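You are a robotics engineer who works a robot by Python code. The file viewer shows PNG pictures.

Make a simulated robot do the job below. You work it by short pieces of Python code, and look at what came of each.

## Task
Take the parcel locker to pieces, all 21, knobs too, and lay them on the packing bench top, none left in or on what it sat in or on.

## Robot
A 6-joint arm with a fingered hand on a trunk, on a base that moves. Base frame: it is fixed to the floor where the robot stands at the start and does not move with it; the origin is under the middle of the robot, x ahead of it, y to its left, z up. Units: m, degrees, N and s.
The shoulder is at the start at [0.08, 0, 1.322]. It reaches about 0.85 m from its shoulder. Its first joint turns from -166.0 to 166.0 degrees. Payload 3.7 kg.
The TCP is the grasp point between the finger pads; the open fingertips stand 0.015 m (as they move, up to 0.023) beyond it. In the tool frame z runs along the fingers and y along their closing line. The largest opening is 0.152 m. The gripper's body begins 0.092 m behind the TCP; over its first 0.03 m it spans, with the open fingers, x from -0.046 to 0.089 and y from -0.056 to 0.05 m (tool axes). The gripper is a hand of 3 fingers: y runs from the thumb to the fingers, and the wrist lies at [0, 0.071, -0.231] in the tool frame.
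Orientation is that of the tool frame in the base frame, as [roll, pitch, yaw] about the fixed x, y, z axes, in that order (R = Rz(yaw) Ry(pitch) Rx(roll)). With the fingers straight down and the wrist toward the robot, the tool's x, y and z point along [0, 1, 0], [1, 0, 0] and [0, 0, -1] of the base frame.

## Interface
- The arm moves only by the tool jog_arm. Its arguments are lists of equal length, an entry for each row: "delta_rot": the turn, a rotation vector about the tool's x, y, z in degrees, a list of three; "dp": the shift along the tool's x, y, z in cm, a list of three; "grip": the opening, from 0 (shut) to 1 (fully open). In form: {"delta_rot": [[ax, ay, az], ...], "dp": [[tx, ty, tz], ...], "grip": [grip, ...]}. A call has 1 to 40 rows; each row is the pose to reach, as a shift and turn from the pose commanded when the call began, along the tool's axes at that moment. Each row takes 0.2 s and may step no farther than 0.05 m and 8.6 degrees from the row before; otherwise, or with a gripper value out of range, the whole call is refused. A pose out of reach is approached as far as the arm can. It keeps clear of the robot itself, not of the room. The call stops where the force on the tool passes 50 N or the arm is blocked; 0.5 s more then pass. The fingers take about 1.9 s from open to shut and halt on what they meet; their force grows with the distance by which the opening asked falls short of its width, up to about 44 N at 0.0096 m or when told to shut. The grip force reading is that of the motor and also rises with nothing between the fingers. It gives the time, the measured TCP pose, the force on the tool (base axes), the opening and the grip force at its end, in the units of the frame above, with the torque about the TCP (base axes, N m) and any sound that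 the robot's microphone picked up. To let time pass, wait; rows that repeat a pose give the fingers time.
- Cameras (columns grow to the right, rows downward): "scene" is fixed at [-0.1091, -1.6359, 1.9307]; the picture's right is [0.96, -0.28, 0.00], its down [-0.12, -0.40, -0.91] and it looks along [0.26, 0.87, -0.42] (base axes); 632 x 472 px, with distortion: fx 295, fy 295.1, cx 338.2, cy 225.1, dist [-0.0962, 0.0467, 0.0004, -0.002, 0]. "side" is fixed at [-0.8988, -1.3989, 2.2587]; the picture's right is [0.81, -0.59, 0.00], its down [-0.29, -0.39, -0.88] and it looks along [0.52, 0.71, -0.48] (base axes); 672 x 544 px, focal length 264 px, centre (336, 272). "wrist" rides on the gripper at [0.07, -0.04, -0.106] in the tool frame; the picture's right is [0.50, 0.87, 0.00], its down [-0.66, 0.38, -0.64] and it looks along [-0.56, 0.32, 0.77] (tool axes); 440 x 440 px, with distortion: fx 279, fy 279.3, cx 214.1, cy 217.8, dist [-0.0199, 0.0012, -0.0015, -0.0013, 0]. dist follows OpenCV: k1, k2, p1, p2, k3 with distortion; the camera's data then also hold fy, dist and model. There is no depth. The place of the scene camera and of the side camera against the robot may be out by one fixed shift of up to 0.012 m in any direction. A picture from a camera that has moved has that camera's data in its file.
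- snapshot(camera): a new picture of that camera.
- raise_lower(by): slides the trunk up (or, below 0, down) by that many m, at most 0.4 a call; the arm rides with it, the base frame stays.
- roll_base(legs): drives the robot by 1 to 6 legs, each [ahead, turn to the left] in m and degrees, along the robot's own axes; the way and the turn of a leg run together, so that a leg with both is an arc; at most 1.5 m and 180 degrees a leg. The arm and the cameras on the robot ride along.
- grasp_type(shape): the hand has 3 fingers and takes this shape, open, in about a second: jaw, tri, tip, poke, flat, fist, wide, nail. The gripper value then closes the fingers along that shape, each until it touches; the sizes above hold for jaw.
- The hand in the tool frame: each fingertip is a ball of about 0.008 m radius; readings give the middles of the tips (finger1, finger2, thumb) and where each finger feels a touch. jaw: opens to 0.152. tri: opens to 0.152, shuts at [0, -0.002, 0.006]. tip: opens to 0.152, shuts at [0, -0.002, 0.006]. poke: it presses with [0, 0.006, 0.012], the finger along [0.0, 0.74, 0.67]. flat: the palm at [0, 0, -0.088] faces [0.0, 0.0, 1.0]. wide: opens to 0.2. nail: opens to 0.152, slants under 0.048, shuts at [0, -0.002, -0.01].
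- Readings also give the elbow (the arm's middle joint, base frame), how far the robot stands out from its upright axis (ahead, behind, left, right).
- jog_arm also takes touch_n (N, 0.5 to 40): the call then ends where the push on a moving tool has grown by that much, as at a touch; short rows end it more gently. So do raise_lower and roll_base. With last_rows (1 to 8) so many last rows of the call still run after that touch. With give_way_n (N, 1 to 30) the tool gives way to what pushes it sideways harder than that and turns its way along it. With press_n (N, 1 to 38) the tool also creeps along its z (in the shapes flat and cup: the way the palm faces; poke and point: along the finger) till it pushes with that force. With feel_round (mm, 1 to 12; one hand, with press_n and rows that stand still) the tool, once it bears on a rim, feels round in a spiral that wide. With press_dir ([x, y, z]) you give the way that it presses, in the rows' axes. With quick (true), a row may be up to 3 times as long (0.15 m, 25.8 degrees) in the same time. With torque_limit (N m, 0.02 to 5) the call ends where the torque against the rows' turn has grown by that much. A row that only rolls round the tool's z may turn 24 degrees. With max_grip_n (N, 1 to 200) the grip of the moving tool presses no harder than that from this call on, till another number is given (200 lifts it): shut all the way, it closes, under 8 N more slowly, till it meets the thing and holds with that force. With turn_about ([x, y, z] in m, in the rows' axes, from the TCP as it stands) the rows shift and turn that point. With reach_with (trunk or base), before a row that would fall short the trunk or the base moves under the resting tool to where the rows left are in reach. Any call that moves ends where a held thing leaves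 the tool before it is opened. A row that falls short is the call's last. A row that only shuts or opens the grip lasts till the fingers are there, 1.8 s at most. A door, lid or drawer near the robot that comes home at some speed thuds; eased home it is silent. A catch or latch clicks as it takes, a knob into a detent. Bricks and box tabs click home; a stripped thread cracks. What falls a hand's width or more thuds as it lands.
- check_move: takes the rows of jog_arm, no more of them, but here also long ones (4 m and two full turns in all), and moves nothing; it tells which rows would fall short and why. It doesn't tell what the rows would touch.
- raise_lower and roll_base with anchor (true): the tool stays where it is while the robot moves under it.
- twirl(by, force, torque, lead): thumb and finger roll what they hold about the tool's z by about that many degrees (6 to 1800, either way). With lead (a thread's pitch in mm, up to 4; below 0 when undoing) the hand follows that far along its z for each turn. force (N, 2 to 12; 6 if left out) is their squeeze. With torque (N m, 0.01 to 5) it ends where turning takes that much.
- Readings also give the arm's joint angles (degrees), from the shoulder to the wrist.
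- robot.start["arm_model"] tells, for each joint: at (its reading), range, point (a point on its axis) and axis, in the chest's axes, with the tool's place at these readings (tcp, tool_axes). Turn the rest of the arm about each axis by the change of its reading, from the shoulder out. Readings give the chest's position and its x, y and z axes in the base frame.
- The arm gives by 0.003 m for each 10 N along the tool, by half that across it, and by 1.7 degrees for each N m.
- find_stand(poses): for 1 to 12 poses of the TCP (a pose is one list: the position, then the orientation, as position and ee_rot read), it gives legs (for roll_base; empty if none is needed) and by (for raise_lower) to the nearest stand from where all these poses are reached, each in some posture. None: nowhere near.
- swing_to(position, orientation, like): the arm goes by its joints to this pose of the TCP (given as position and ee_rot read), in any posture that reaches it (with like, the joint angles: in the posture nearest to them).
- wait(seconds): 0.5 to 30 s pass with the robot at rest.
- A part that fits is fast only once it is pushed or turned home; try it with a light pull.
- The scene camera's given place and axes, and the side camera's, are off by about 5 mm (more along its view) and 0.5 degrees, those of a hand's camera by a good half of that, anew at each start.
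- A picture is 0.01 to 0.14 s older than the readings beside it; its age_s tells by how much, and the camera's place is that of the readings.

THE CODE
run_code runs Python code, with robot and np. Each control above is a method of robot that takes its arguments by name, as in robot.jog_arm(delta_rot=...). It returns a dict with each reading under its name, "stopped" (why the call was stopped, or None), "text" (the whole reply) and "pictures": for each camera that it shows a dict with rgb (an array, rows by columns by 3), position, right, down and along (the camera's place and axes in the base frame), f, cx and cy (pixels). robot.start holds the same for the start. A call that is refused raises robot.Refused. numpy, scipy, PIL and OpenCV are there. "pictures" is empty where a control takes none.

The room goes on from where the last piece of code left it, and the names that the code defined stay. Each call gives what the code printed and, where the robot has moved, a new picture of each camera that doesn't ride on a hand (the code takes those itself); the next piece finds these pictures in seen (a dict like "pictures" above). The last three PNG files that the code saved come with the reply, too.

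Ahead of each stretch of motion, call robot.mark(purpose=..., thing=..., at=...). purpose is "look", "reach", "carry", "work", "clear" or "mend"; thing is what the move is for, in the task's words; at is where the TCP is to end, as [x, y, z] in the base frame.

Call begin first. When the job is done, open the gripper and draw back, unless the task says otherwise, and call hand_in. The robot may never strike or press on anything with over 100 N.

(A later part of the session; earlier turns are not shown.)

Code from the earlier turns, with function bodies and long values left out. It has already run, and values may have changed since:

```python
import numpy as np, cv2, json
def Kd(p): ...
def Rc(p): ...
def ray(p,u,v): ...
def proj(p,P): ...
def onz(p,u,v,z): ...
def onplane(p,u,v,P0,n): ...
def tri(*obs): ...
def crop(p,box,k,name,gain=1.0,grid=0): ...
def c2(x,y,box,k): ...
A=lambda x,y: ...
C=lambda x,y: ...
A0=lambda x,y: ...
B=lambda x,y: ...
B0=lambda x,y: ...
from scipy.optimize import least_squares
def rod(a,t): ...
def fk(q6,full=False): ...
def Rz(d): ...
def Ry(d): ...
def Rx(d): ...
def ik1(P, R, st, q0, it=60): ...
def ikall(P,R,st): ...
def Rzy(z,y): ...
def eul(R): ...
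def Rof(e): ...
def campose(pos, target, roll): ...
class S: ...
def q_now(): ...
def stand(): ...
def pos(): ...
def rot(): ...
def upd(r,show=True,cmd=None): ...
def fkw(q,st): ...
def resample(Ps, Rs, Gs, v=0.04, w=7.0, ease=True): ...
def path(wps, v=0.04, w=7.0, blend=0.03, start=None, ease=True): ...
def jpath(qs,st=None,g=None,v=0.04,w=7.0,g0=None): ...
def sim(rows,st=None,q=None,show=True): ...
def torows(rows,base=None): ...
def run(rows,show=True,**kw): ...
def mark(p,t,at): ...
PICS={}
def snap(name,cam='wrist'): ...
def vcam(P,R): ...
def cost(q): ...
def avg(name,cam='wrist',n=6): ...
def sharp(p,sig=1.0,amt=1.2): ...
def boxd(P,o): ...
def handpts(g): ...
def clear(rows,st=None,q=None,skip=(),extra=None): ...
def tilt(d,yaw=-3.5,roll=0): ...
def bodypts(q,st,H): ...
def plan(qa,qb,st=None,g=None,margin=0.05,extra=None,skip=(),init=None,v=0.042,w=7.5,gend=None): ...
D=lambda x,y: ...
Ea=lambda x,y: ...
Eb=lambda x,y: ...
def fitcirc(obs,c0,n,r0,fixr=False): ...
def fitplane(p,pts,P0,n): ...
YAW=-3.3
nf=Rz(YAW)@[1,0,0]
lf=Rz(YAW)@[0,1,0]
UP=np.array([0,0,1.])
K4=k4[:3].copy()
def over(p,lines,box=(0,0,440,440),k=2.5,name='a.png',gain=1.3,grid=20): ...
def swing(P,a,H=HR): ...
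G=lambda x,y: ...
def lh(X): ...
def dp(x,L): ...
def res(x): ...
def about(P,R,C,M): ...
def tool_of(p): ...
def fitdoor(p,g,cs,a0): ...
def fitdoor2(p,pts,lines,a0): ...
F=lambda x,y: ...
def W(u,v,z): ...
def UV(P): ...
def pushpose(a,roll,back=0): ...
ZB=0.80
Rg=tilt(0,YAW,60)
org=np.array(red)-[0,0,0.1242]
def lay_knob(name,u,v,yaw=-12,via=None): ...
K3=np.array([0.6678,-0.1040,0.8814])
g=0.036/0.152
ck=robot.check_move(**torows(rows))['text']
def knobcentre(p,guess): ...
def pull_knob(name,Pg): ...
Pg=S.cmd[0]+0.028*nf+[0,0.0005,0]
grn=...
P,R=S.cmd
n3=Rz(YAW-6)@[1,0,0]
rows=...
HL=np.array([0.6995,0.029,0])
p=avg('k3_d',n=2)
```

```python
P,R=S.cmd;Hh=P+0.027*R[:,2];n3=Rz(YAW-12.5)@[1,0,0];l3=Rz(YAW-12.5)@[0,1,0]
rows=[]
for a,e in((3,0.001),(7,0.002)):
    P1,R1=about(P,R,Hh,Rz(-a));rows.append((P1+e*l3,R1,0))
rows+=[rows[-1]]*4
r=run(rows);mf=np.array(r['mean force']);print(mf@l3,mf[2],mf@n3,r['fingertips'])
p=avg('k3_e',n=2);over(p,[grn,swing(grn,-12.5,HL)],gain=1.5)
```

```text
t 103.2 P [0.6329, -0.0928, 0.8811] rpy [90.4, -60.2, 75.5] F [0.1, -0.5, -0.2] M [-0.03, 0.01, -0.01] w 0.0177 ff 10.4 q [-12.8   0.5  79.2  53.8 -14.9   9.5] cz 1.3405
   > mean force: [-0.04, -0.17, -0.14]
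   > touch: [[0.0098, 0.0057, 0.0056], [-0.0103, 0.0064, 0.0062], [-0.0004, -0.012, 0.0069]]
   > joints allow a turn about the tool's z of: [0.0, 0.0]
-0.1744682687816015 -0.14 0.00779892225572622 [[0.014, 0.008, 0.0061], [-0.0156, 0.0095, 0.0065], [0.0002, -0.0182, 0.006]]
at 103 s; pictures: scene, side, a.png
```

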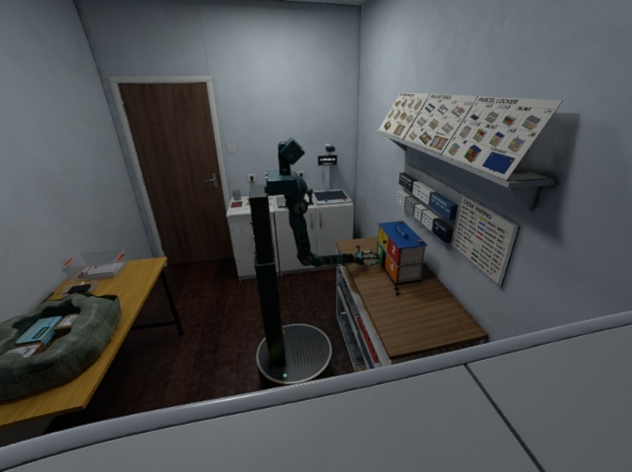

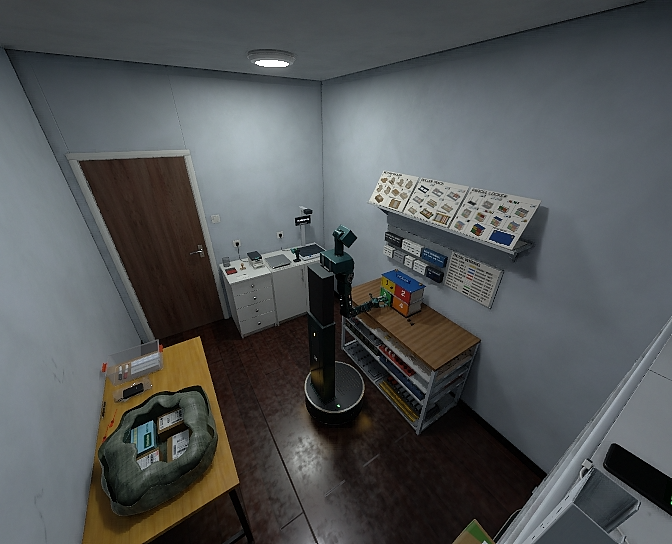

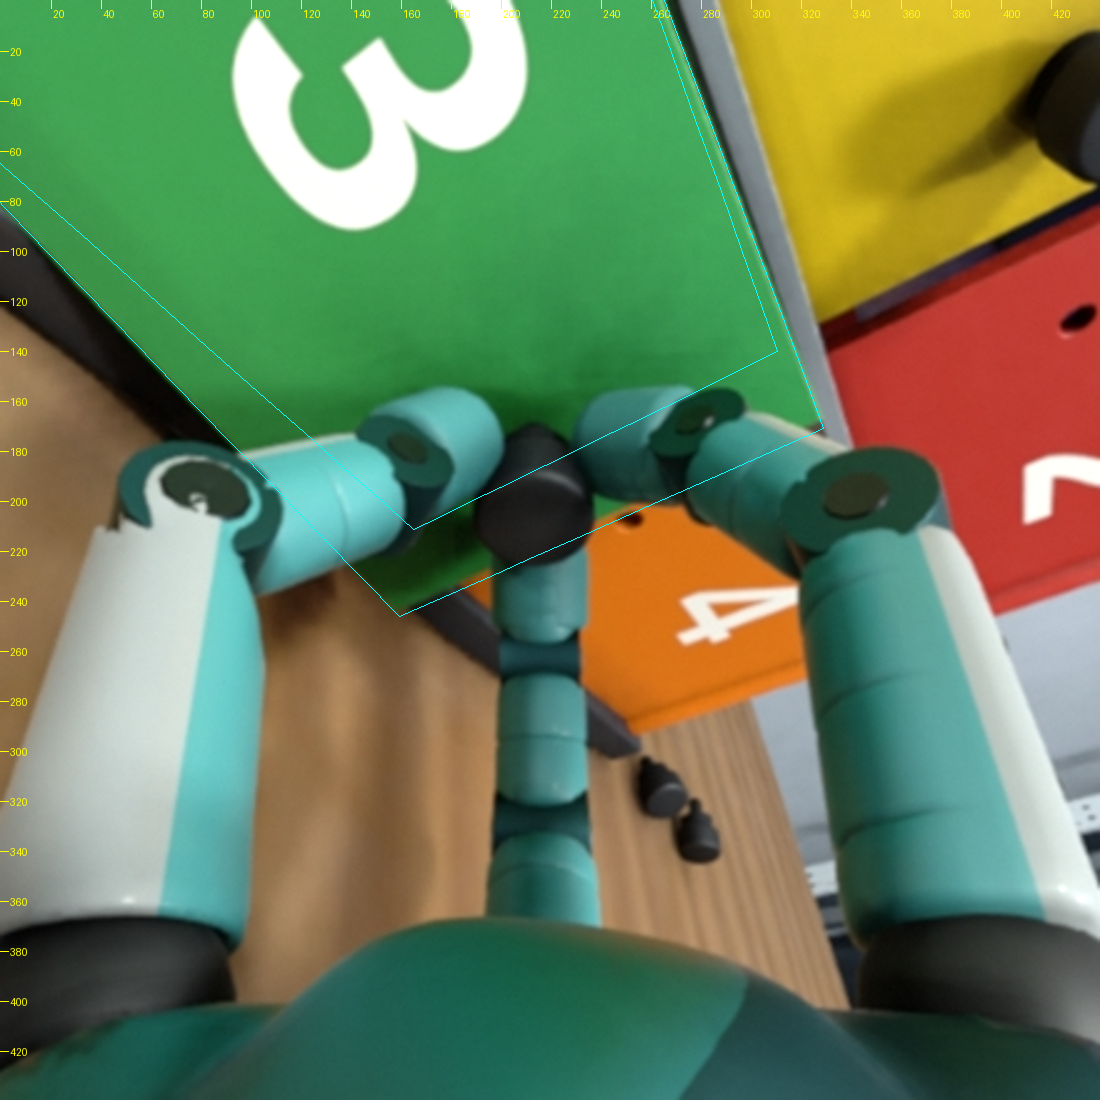

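```python
P,R=S.cmd
rows=[(P-d*n3,R,0) for d in(0.002,0.006,0.012,0.02)]
mark('work','knob of door 3',rows[-1][0]);sim(rows);run(rows)
p=avg('k3_f',n=2);over(p,[grn,swing(grn,-12.5,HL)],gain=1.5)
```

```text
rows 4 maxerr 0.0001 maxstep [2. 2. 2. 3. 1. 3.] margin [148.  62.  63. 113.  68. 154.] end [-16.  -4.  84.  46. -13.  18.]
t 104.5 P [0.6125, -0.0876, 0.8809] rpy [90.6, -60.2, 75.4] F [0.7, 0.2, 0.1] M [0.01, 0.01, 0.01] w 0.0177 ff 10.8 q [-14.6  -2.6  82.7  48.5 -13.8  15.3] cz 1.3405
   > touch: [[0.0085, 0.0052, 0.0058], [-0.0112, 0.0059, 0.0067], [-0.0008, -0.0116, 0.0075]]
   > joints allow a turn about the tool's z of: [0.0, 0.0]
at 104 s; pictures: scene, side, a.png
```

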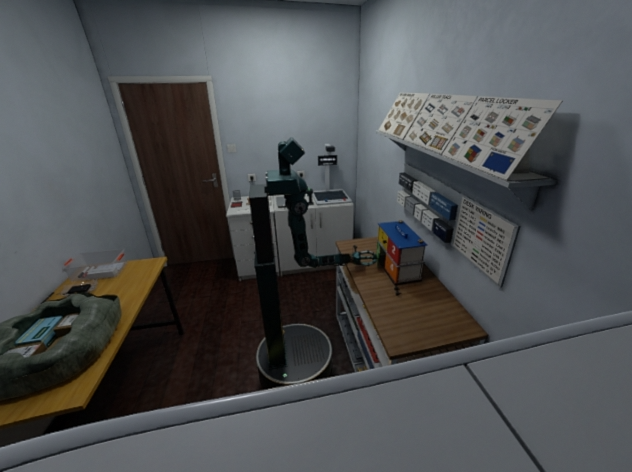

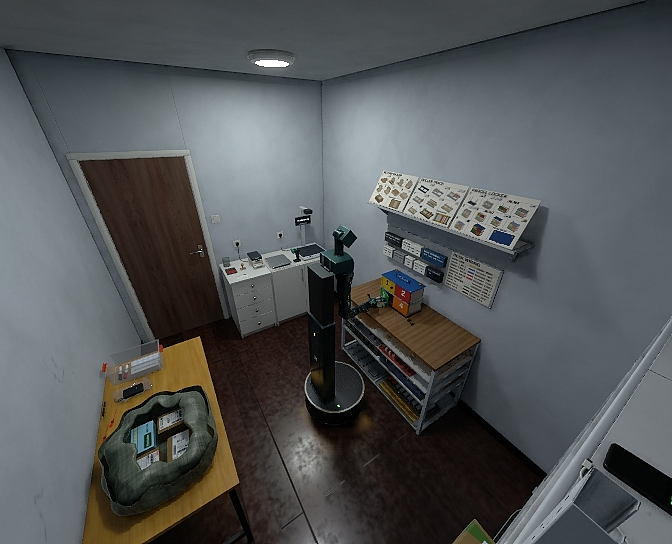

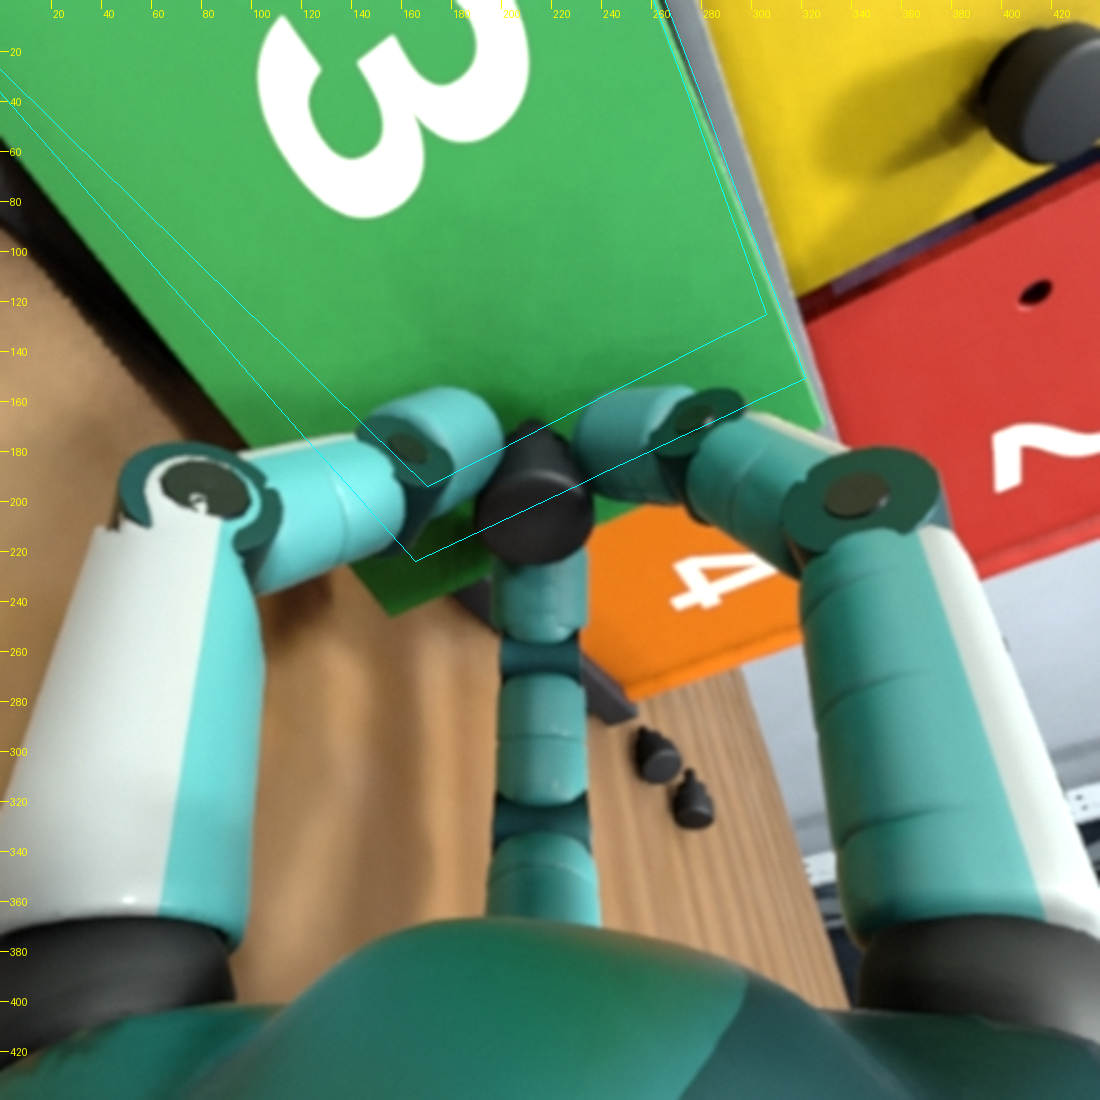

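```python
def cs(p,pts,w=3):
    gr=cv2.cvtColor(np.clip(p['rgb'],0,255).astype(np.uint8),cv2.COLOR_RGB2GRAY).astype(np.float32)
    return cv2.cornerSubPix(gr,np.array(pts,np.float32).reshape(-1,1,2),(w,w),(-1,-1),(3,40,0.001)).reshape(-1,2)
names=['k3_c','k3_d','k3_e','k3_f']
gp=[[(264,18),(308,72),(347,66),(384,37),(408,119)],[(276,14),(317,68),(354,62),(390,34),(412,113)],[(257,17),(302,75),(342,68),(380,38),(404,121)],[(282,14),(321,69),(357,62),(393,34),(415,115)]]
cr=[[(397,616),(829,431)],[(393,617),(824,424)],[(398,617),(826,431)],[(392,616),(825,424)]]
eb=[(0,178),(0,148),(0,197),(0,140)]
gp=[cs(PICS[n],[D(*a) for a in g]) for n,g in zip(names,gp)]
O3=np.array([0.6872,-0.1048,0.882])
def res(x):
    g=x[24:].reshape(5,2);out=[]
    for i,n in enumerate(names):
        p=PICS[n];xx=x[6*i:6*i+6]
        out+=list((proj(p,dp(xx,g))-gp[i]).ravel()*2)
        out+=list((proj(p,dp(xx,np.array([[-0.027,-0.0587],[-0.027,0.0573]])))-[D(*a) for a in cr[i]]).ravel()*0.7)
        U=proj(p,dp(xx,np.array([[-0.027,-0.0587],[0.05,-0.0587]])));t=U[1]-U[0];nn=np.array([-t[1],t[0]])/np.linalg.norm(t);out.append(0.3*(np.array(D(*eb[i]))-U[0])@nn)
        out+=list(xx[4:]*0.7)
    return np.array(out)
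g0=[[(X-O3)@lf,(X-O3)[2]] for X in[onplane(PICS['k3_c'],*a,swing(O3,-4,HL),Rz(-4)@nf) for a in gp[0]]]
r3=least_squares(res,np.r_[np.concatenate([np.r_[swing(O3,a,HL),a,0,0] for a in(-4,-12,-12,-21)]),np.ravel(g0)],x_scale='jac');print(np.abs(r3.fun).max())
for i,n in enumerate(names):
    xx=r3.x[6*i:6*i+6];Pt,Rt=tool_of(PICS[n]);d=xx[:3]-Pt;zz=Rt[:,2];ll=np.cross(UP,zz)
    print(n,xx,'depth %.4f left %.4f up %.4f'%(d@zz,d@ll,d@np.cross(zz,ll)),'hand yaw',np.degrees(np.arctan2(zz[1],zz[0]))-YAW)
crop(sharp(PICS['k3_f']),(170,135,270,240),9,'a.png',2.5,10);crop(sharp(PICS['k4_c']),(170,135,270,240),9,'b.png',2.5,10)
```

```text
0.5790628487525851
k3_c [ 0.6771 -0.1035  0.8809 -4.662  -0.7393  0.0731] depth 0.0262 left -0.0010 up -0.0015 hand yaw -0.02848238229533484
k3_d [  0.6609  -0.1018   0.8814 -11.6828   0.1605   0.1652] depth 0.0283 left -0.0005 up -0.0017 hand yaw -4.080108613492536
k3_e [  0.6579  -0.0997   0.8824 -13.5266  -0.3032  -0.0373] depth 0.0256 left -0.0010 up -0.0016 hand yaw -11.036986536283319
k3_f [  0.6412  -0.0956   0.8799 -19.8681   0.4916   0.0277] depth 0.0289 left -0.0006 up -0.0018 hand yaw -10.932789665381009
at 104 s; pictures: a.png, b.png
```

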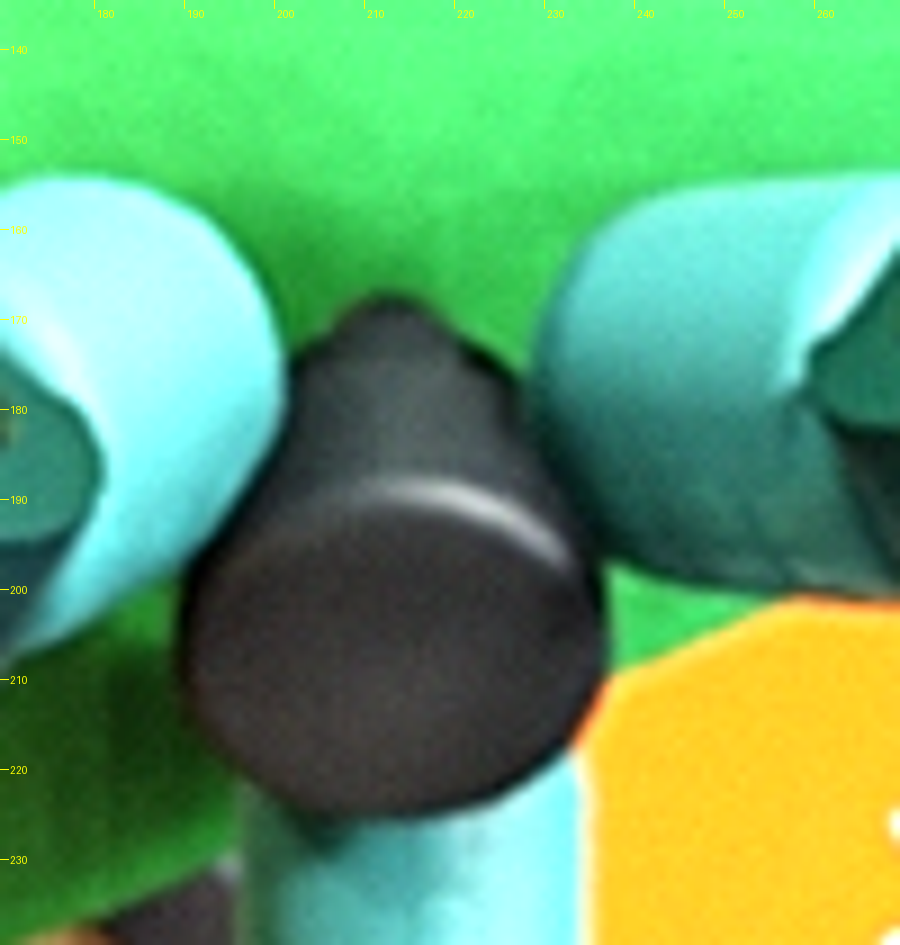

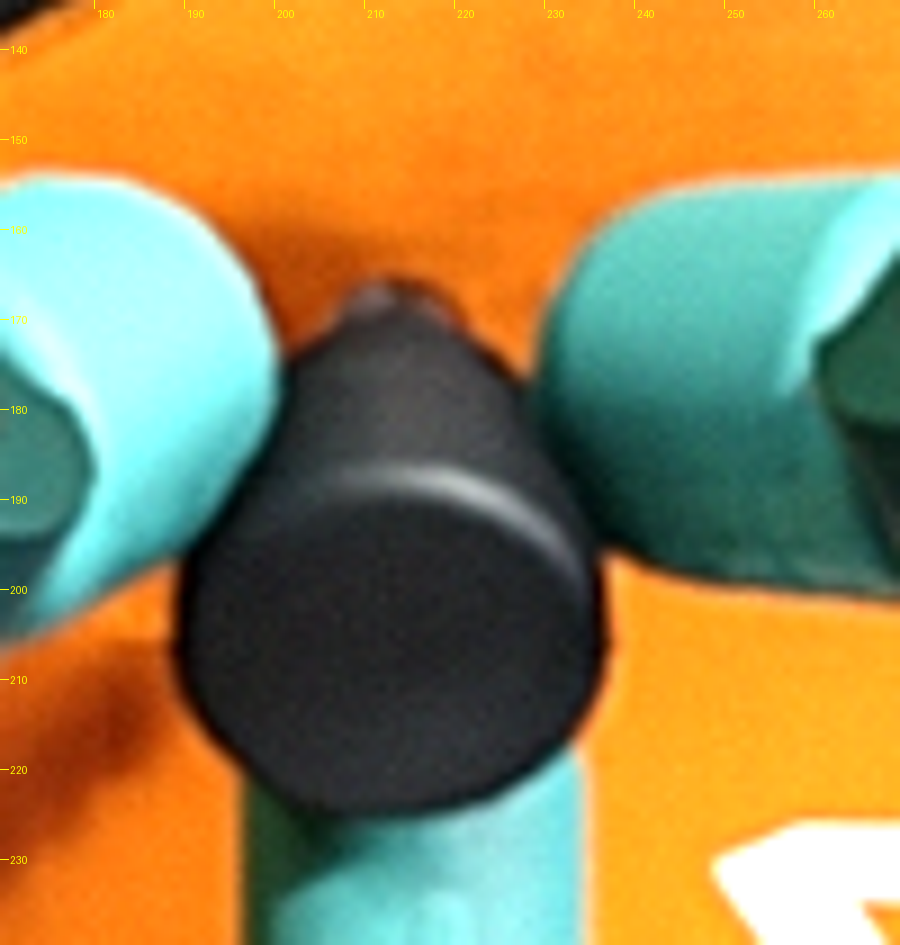

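```python
P,R=S.cmd;Hh=P+0.028*R[:,2];n3=Rz(YAW-21)@[1,0,0];l3=Rz(YAW-21)@[0,1,0]
rows=[]
for a,e in((4,0.0015),(8,0.003),(11,0.0035)):
    P1,R1=about(P,R,Hh,Rz(-a));rows.append((P1+e*l3,R1@Rz(-a*1.5),0))
rows+=[rows[-1]]*3
Q,e=sim(rows);print(Q.round(0));ck=robot.check_move(**torows(rows))['text'];print(ck)
```

```text
rows 6 maxerr 0.0001 maxstep [ 6.  2.  1. 53.  8. 50.] margin [136.  63.  63. 125.  68.  76.] end [-28.   1.  82. -39. -28.  96.]
[[-15.  -3.  83.  48. -14.  15.]
 [-21.  -3.  84.  -4. -13.  65.]
 [-25.  -1.  83. -31. -21.  89.]
 [-28.   1.  82. -39. -28.  96.]
 [-28.   1.  82. -39. -28.  96.]
 [-28.   1.  82. -39. -28.  96.]
 [-28.   1.  82. -39. -28.  96.]]
every row is in reach
fingertips at the last pose, as now bent (base frame): [[0.624, -0.077, 0.898], [0.615, -0.098, 0.878], [0.627, -0.07, 0.869]]
at 104 s; pictures: scene, side
```

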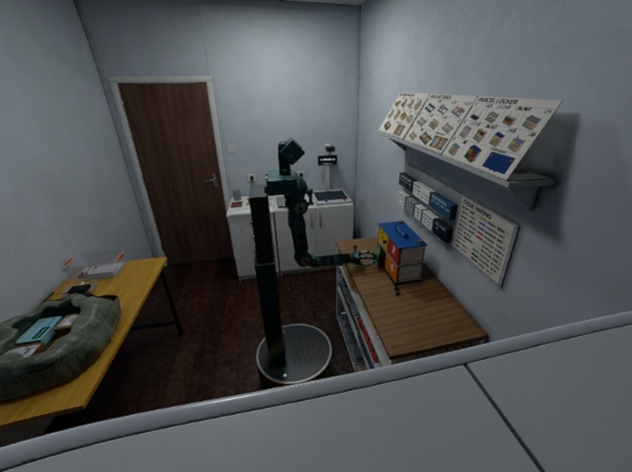

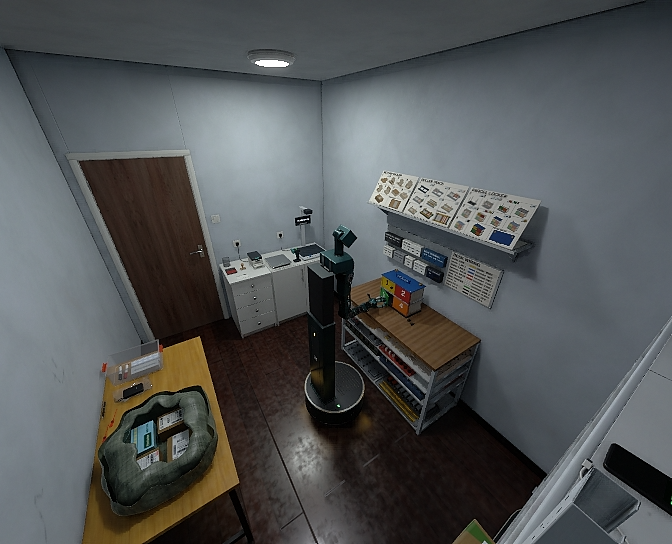

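```python
rows=[(P+0.0015*l3,R,0)]+[(P+0.003*l3,R,0)]*5
r=run(rows);mf=np.array(r['mean force']);print(mf@l3,mf[2],mf@n3,r['fingertips'])
p=avg('k3_g',n=2);crop(sharp(p),(170,135,270,240),9,'a.png',2.5,10)
```

```text
t 106.2 P [0.6137, -0.0846, 0.8824] rpy [90.6, -60.2, 75.3] F [-1.7, -1.5, -0.3] M [0.03, 0.01, -0.03] w 0.0166 ff 10.8 q [-15.3  -2.3  82.2  47.1 -13.1  16.9] cz 1.3405
   > mean force: [-0.62, -1.33, 0.04]
   > touch: [[0.0093, 0.0053, 0.0063], [-0.0115, 0.0059, 0.0069], [-0.0002, -0.0124, 0.0076]]
   > joints allow a turn about the tool's z of: [0.0, 0.0]
-1.4673052602603098 0.04 -0.017755934569181297 [[0.014, 0.008, 0.0061], [-0.0156, 0.0095, 0.0065], [0.0, -0.0163, 0.0059]]
at 106 s; pictures: scene, side, a.png
```

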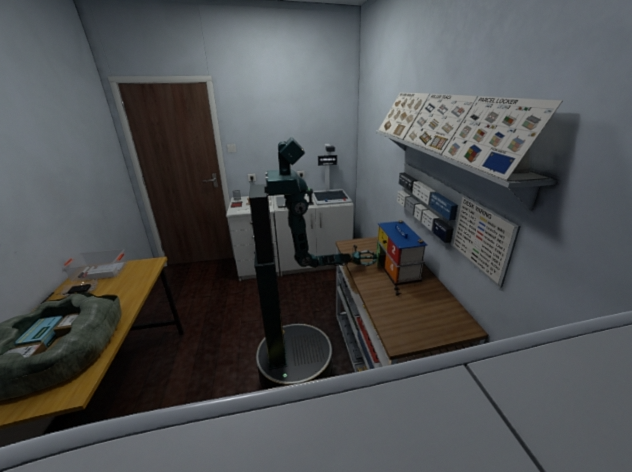

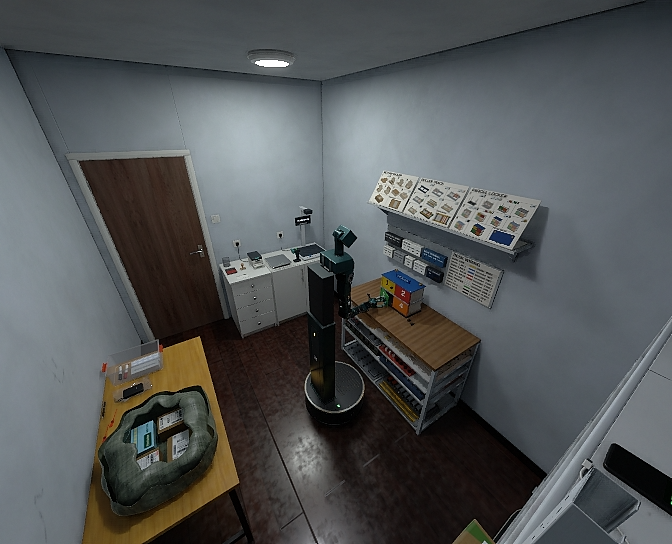

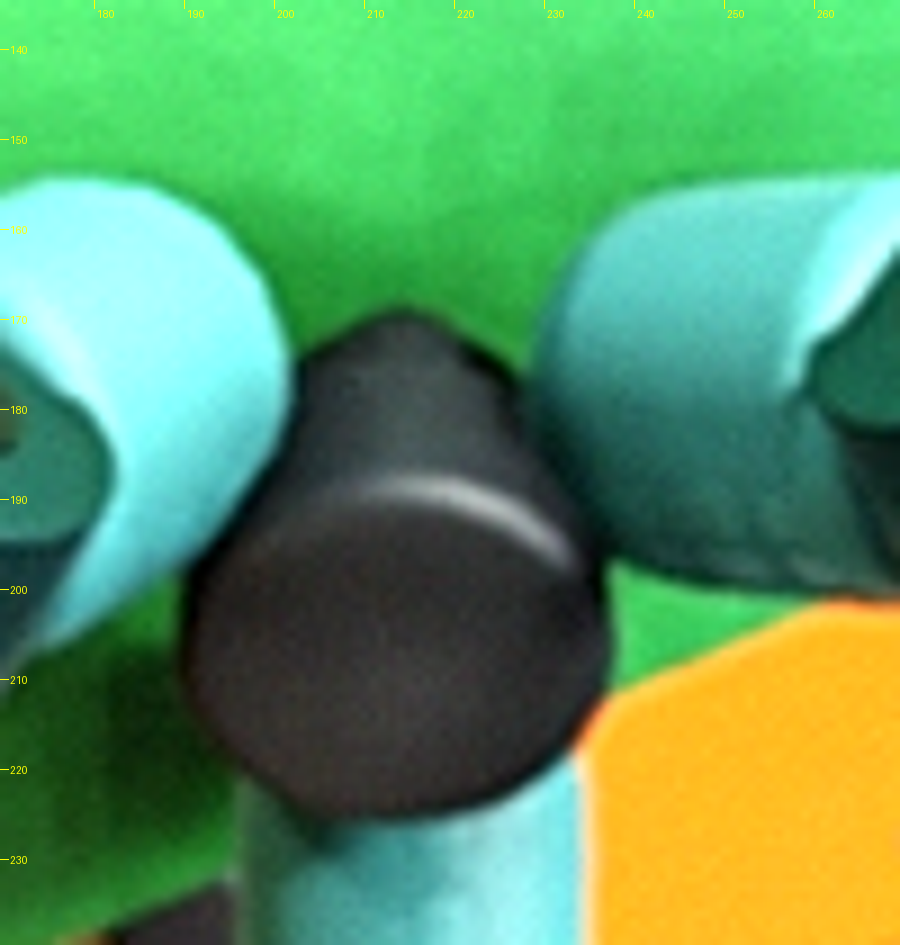

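```python
P,R=S.cmd
rows=[(P-d*n3-e*l3+[0,0,z],R,0) for d,e,z in((0.001,0.0008,0),(0.003,0.0012,0),(0.006,0.0013,0),(0.011,0.0013,0),(0.019,0.0013,0))]
rows+=[rows[-1]]*2
mark('work','knob of door 3',rows[-1][0]);r=run(rows);mf=np.array(r['mean force']);print(mf@l3,mf[2],mf@n3)
p=avg('k3_h',n=2);over(p,[grn,swing(grn,-21,HL)],gain=1.5)
```

```text
t 108.1 P [0.5962, -0.0773, 0.8831] rpy [89.6, -60.1, 76.3] F [1.1, 0.2, -0.4] M [0.0, 0.05, 0.01] w 0.0173 ff 10.3 q [-17.7  -5.   85.   40.5 -11.3  23.8] cz 1.3405
   > mean force: [0.42, 0.53, -0.19]
   > touch: [[0.0087, 0.0057, 0.0058], [-0.0112, 0.0058, 0.007], [0.0002, -0.012, 0.0066]]
   > joints allow a turn about the tool's z of: [0.0, 0.0]
0.6558797672309318 -0.19 0.16468676612617933
at 108 s; pictures: scene, side, a.png
```

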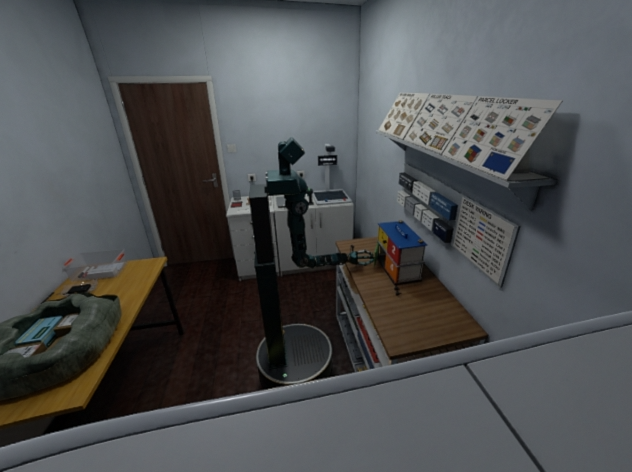

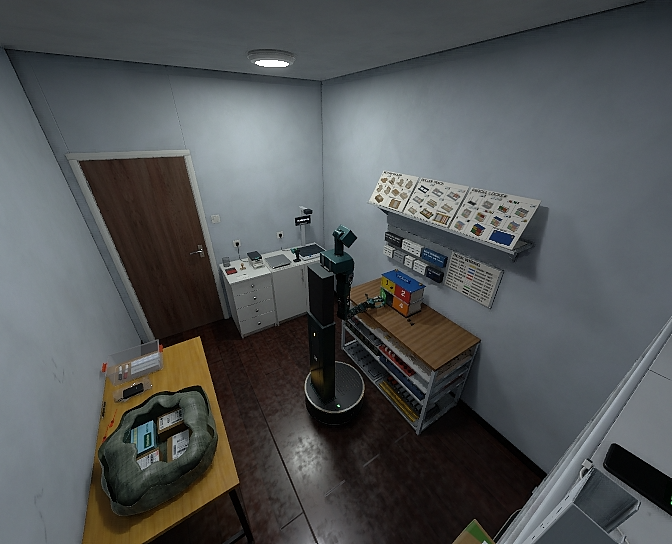

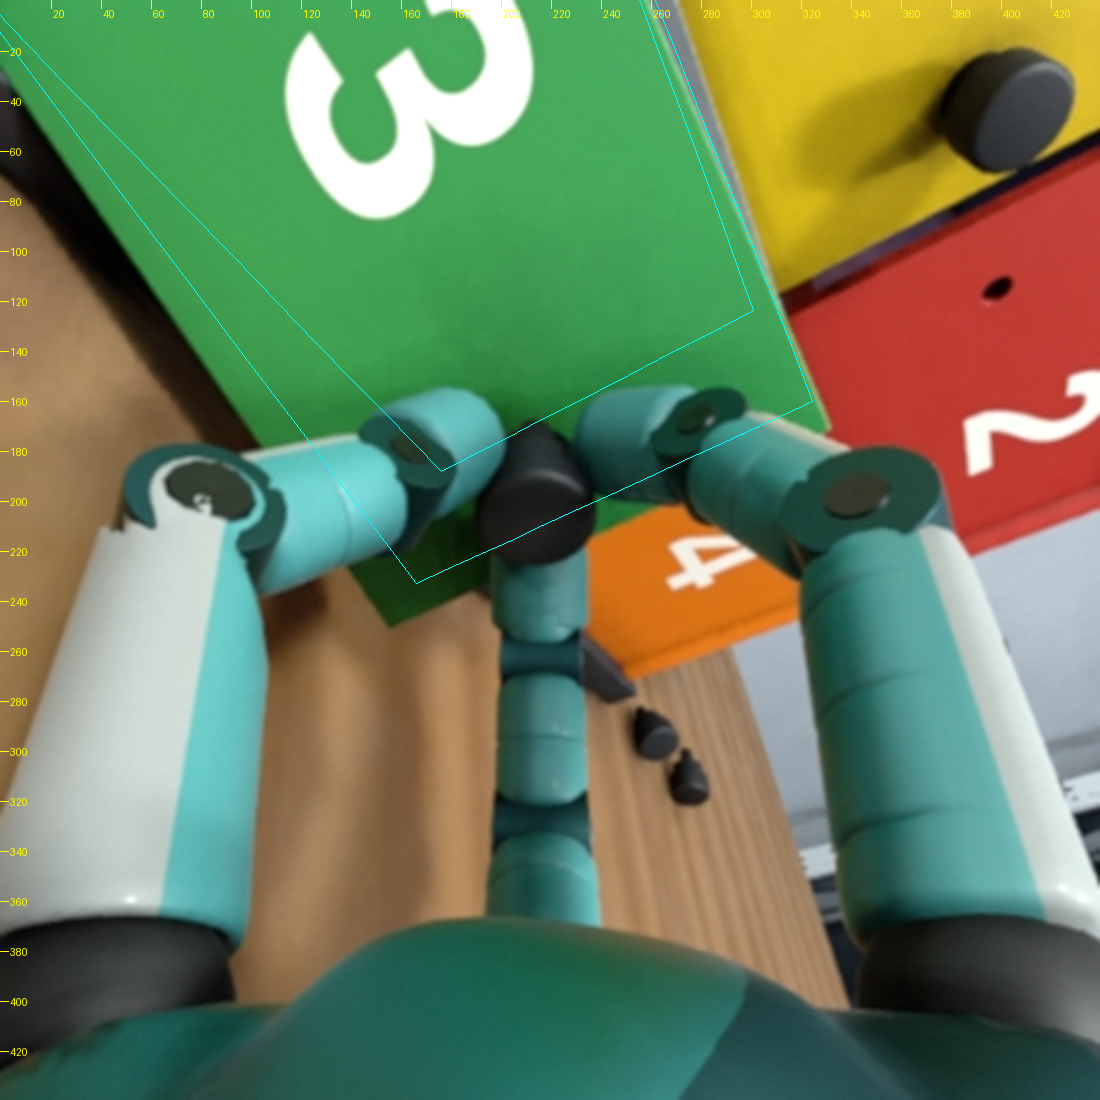

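```python
P,R=S.cmd;Hh=P+0.028*R[:,2]
rows=[]
for a,d in((4,0.0005),(8,0.001),(12,0.002),(16,0.004),(18,0.007),(18,0.012)):
    P1,R1=about(P,R,Hh,Rz(a));rows.append((P1-d*R1[:,2]-[0,0,0.001],R1,0))
rows+=[rows[-1]]*2
Q,e=sim(rows);print(Q.round(0))
mark('work','knob of door 3',rows[-1][0]);r=run(rows,max_grip_n=22);print(r['fingertips'])
p=avg('k3_i',n=2);over(p,[grn,swing(grn,-29,HL)],gain=1.5)
```

```text
rows 8 maxerr 0.0002 maxstep [ 4.  2.  2. 17.  8. 19.] margin [149.  58.  60.  90.  72. 153.] end [  0.  -8.  87.  74. -43. -19.]
[[-18.  -5.  85.  40. -11.  24.]
 [-15.  -7.  87.  58. -17.   5.]
 [-10.  -7.  87.  67. -24.  -7.]
 [ -6.  -7.  87.  71. -32. -13.]
 [ -2.  -7.  87.  73. -39. -17.]
 [  0.  -7.  87.  74. -43. -19.]
 [  0.  -8.  87.  74. -43. -19.]
 [  0.  -8.  87.  74. -43. -19.]
 [  0.  -8.  87.  74. -43. -19.]]
t 110.2 P [0.5846, -0.0863, 0.8809] rpy [89.9, -60.0, 93.7] F [-0.4, 0.1, -0.1] M [0.01, -0.01, 0.01] w 0.0178 ff 15.3 q [  0.9  -6.1  86.   73.4 -43.5 -18.8] cz 1.3405
   > mean force: [0.19, 0.0, 0.41]
   > touch: [[0.009, 0.0066, 0.0059], [-0.0111, 0.0055, 0.0071], [-0.0003, -0.0119, 0.0062]]
   > joints allow a turn about the tool's z of: [90.0, -220.0]
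[[0.014, 0.008, 0.0061], [-0.0156, 0.0095, 0.0065], [0.0, -0.0163, 0.0059]]
at 110 s; pictures: scene, side, a.png
```

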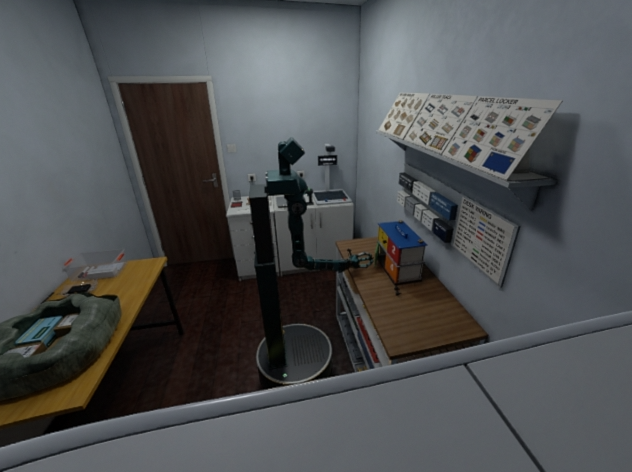

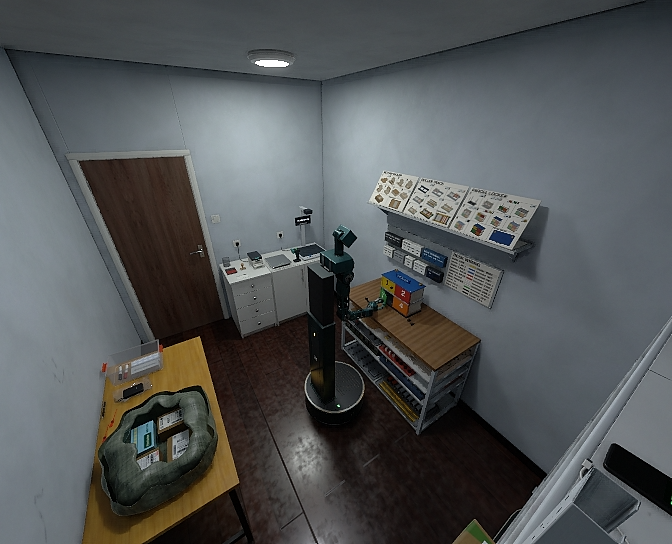

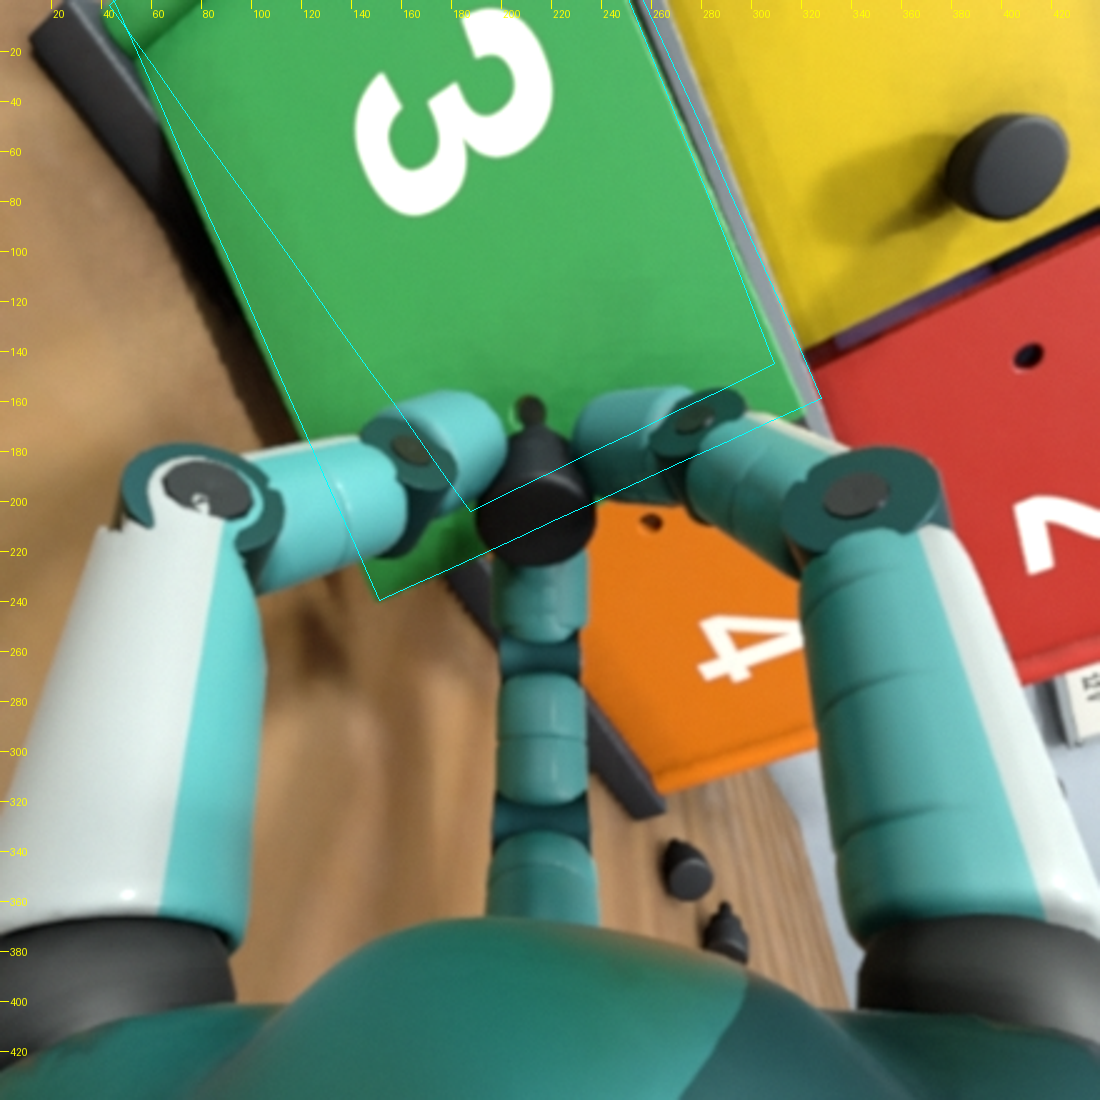

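```python
def pushL(a,z,back=0):
    R=tilt(0,YAW-0.1*a+2,60);tip=HL+Rz(-a)@(-0.108*lf-(0.005+back)*nf)+[0,0,z];return tip-0.031*R[:,2],R,0
rows=path([pushL(28,0.882,0.006)]+[pushL(a,0.882) for a in(21,14,8,2.5)],v=0.013,blend=0.01)
sim(rows);mark('work','door 3',rows[-1][0]);run(rows,max_grip_n=15)
p=snap('k3_j');over(p,[grn],gain=1.5)
ok=lay_knob('knob of door 3',0.215,0.245,-28,via=[(W(0.17,0.45,0.89),tilt(18,YAW-12,60),0)])
p=avg('k3_k',n=2);crop(p,(0,0,440,440),2.2,'b.png',1.3,20)
```

```text
rows 8 maxerr 0.0001 maxstep [5. 2. 3. 3. 7. 5.] margin [152.  59.  60.  91.  76. 155.] end [ -6.   3.  76.  72. -32. -14.]
t 112.3 P [0.6546, -0.0783, 0.8821] rpy [89.8, -60.1, 88.6] F [-1.0, -0.6, -0.3] M [-0.01, 0.0, 0.01] w 0.0177 ff 10.1 q [ -5.4   5.1  73.3  73.6 -32.3 -16.2] cz 1.3405
   > touch: [[0.0093, 0.006, 0.0061], [-0.0116, 0.0059, 0.0065], [0.0005, -0.0123, 0.0064]]
   > joints allow a turn about the tool's z of: [80.0, -180.0]
rows 19 maxerr 0.0169 maxstep [ 6. 15. 34.  7. 13. 15.] margin [119.  62.  12.  92.  42. 158.] end [ 44.  39.  33.  48. -59.   6.]
  clearance {'bench': (0.005, 6), 'locker': (0.017, 3)}
would fall short: row 17, 18, 19 (row 17: the arm is stretched; short by 0.008 m and 0.0 degrees; the last pose is in reach with the trunk moved by -0.15 m; with reach_with the robot looks for a place from which the rows are in reach)
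fingertips at the last pose, as now bent (base frame): [[0.649, -0.567, 0.831], [0.63, -0.574, 0.808], [0.645, -0.547, 0.81]]
at 112 s; pictures: scene, side, a.png, b.png
```

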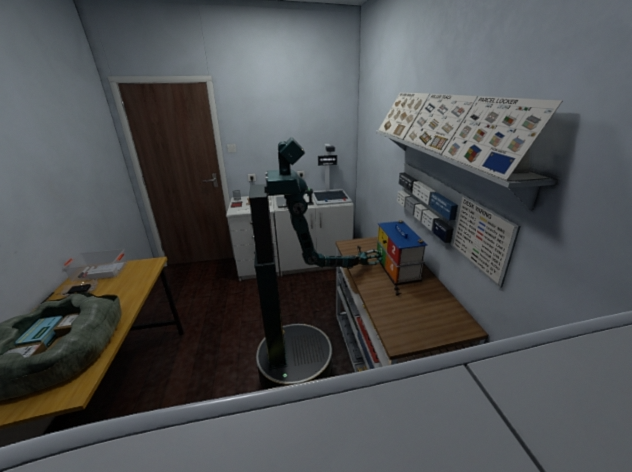

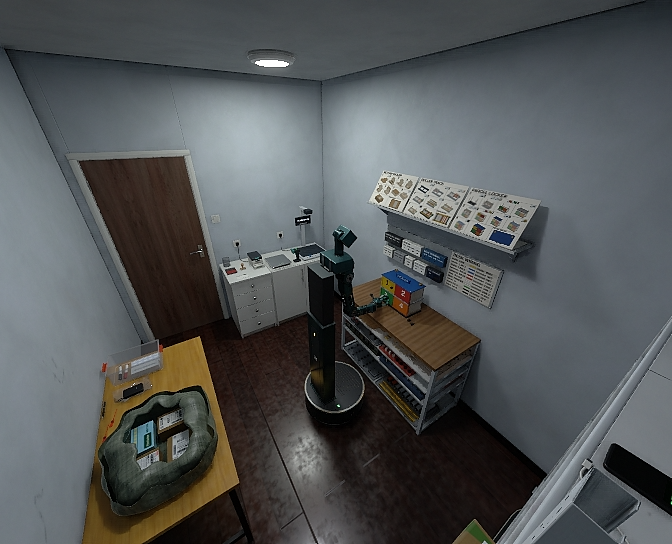

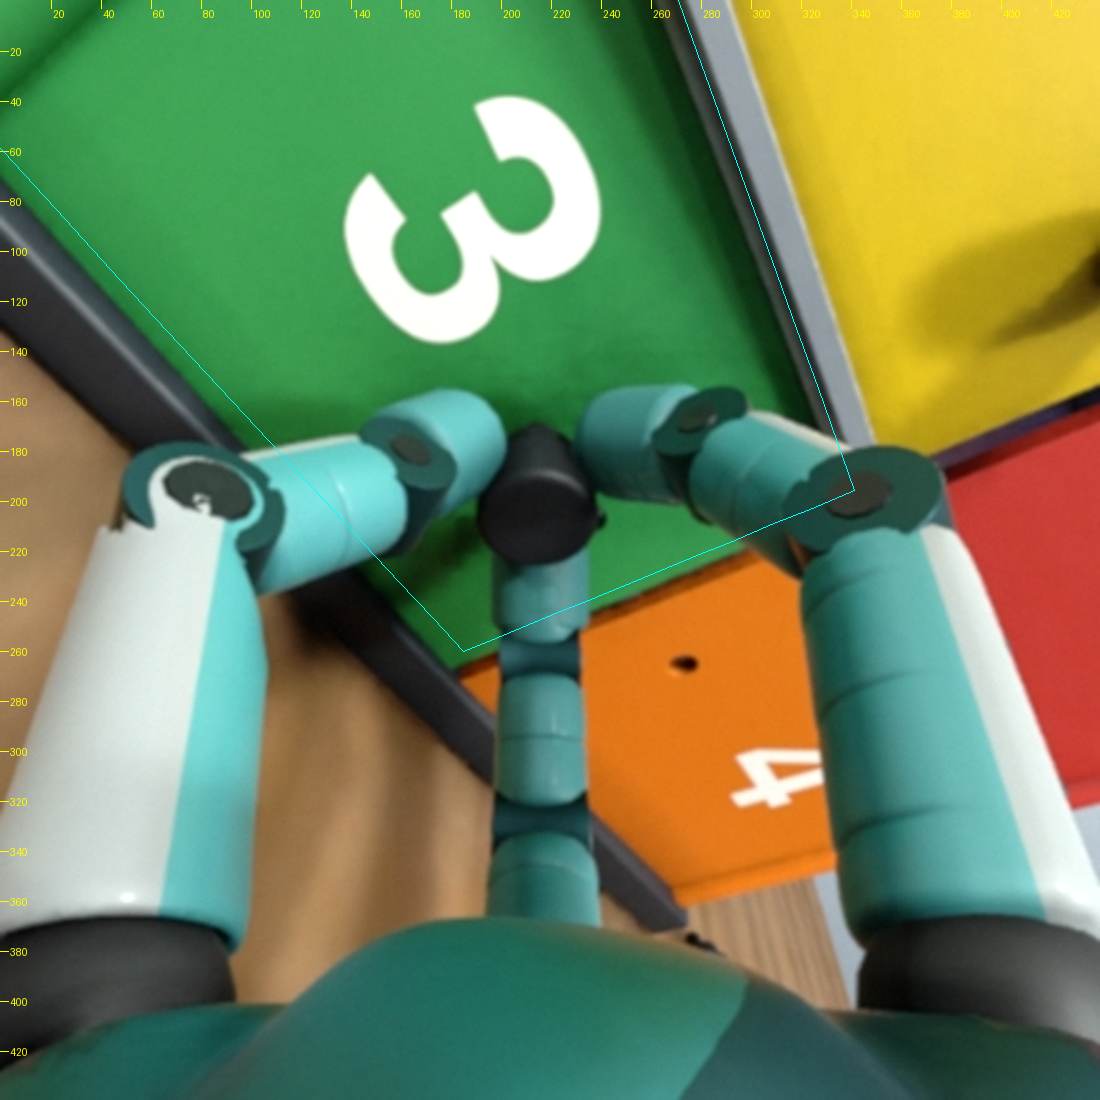

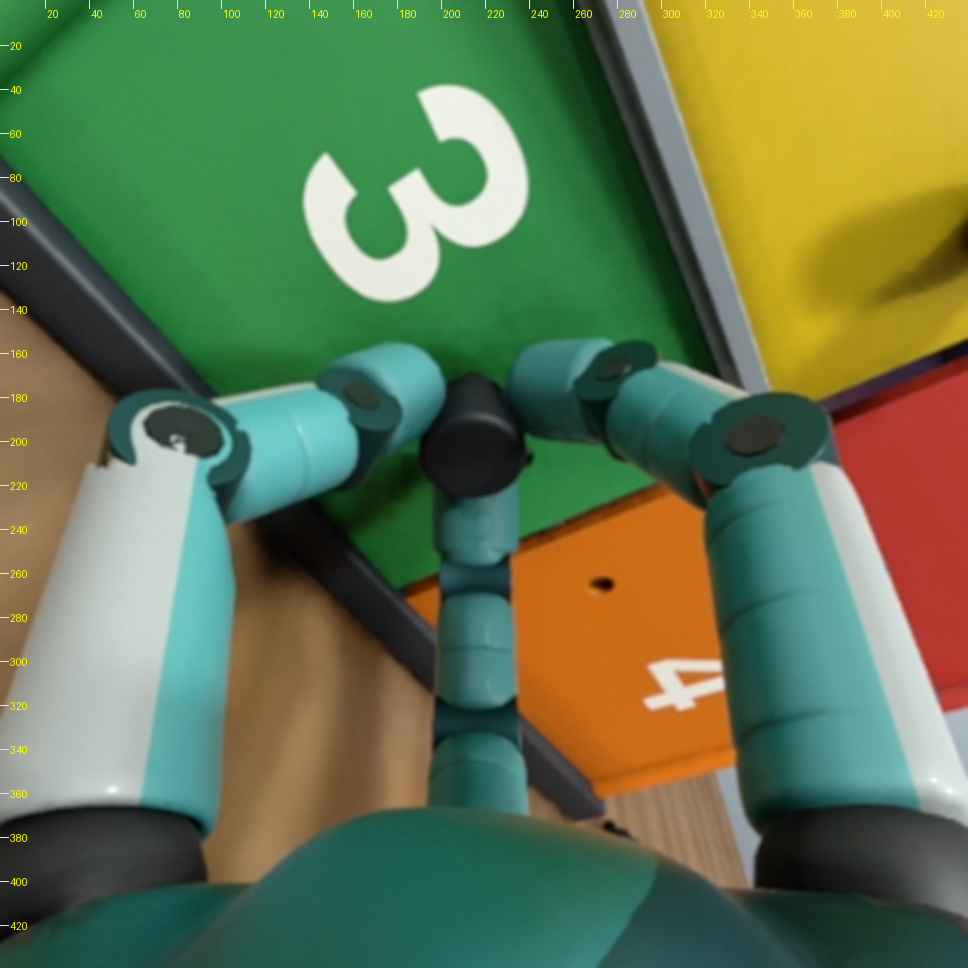

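```python
print(ikall(W(0.21,0.312,0.821),tilt(32,YAW-32,60),stand()))
ok=lay_knob('knob of door 3',0.213,0.356,-24,via=[(W(0.17,0.50,0.885),tilt(16,YAW-10,60),0)])
p=avg('k3_k',n=2);crop(p,(0,0,440,440),2.2,'b.png',1.3,20)
```

```text
[array([ 37.,  30.,  48.,  46., -56.,  17.])]
rows 16 maxerr 0.0001 maxstep [ 6.  5. 12.  5.  6.  5.] margin [128.  62.  51.  92.  44. 152.] end [ 35.  27.  53.  47. -62.  14.]
  clearance {'bench': (0.005, 6), 'locker': (0.017, 3)}
t 116.0 P [0.6405, -0.4524, 0.8288] rpy [142.5, -48.0, 19.4] F [-5.2, -1.0, 15.7] M [0.75, 0.2, 0.32] w 0.0175 ff 14.6 q [ 35.7  29.6  50.1  47.7 -62.5  13.7] cz 1.3401
   > touch: [[0.0094, 0.0061, 0.0065], [-0.0111, 0.0058, 0.0067], [-0.0001, -0.0105, 0.0054]]
   > joints allow a turn about the tool's z of: [110.0, -220.0]
t 119.3 P [0.6108, -0.4343, 0.8544] rpy [141.5, -47.3, 20.1] F [0.9, -0.7, 0.1] M [0.0, 0.04, 0.01] w 0.0345 ff 0.1 q [ 36.4  20.   72.2  43.3 -71.5  22.6] cz 1.3397
   > joints allow a turn about the tool's z of: [110.0, -220.0]
at 119 s; pictures: scene, side, b.png
```

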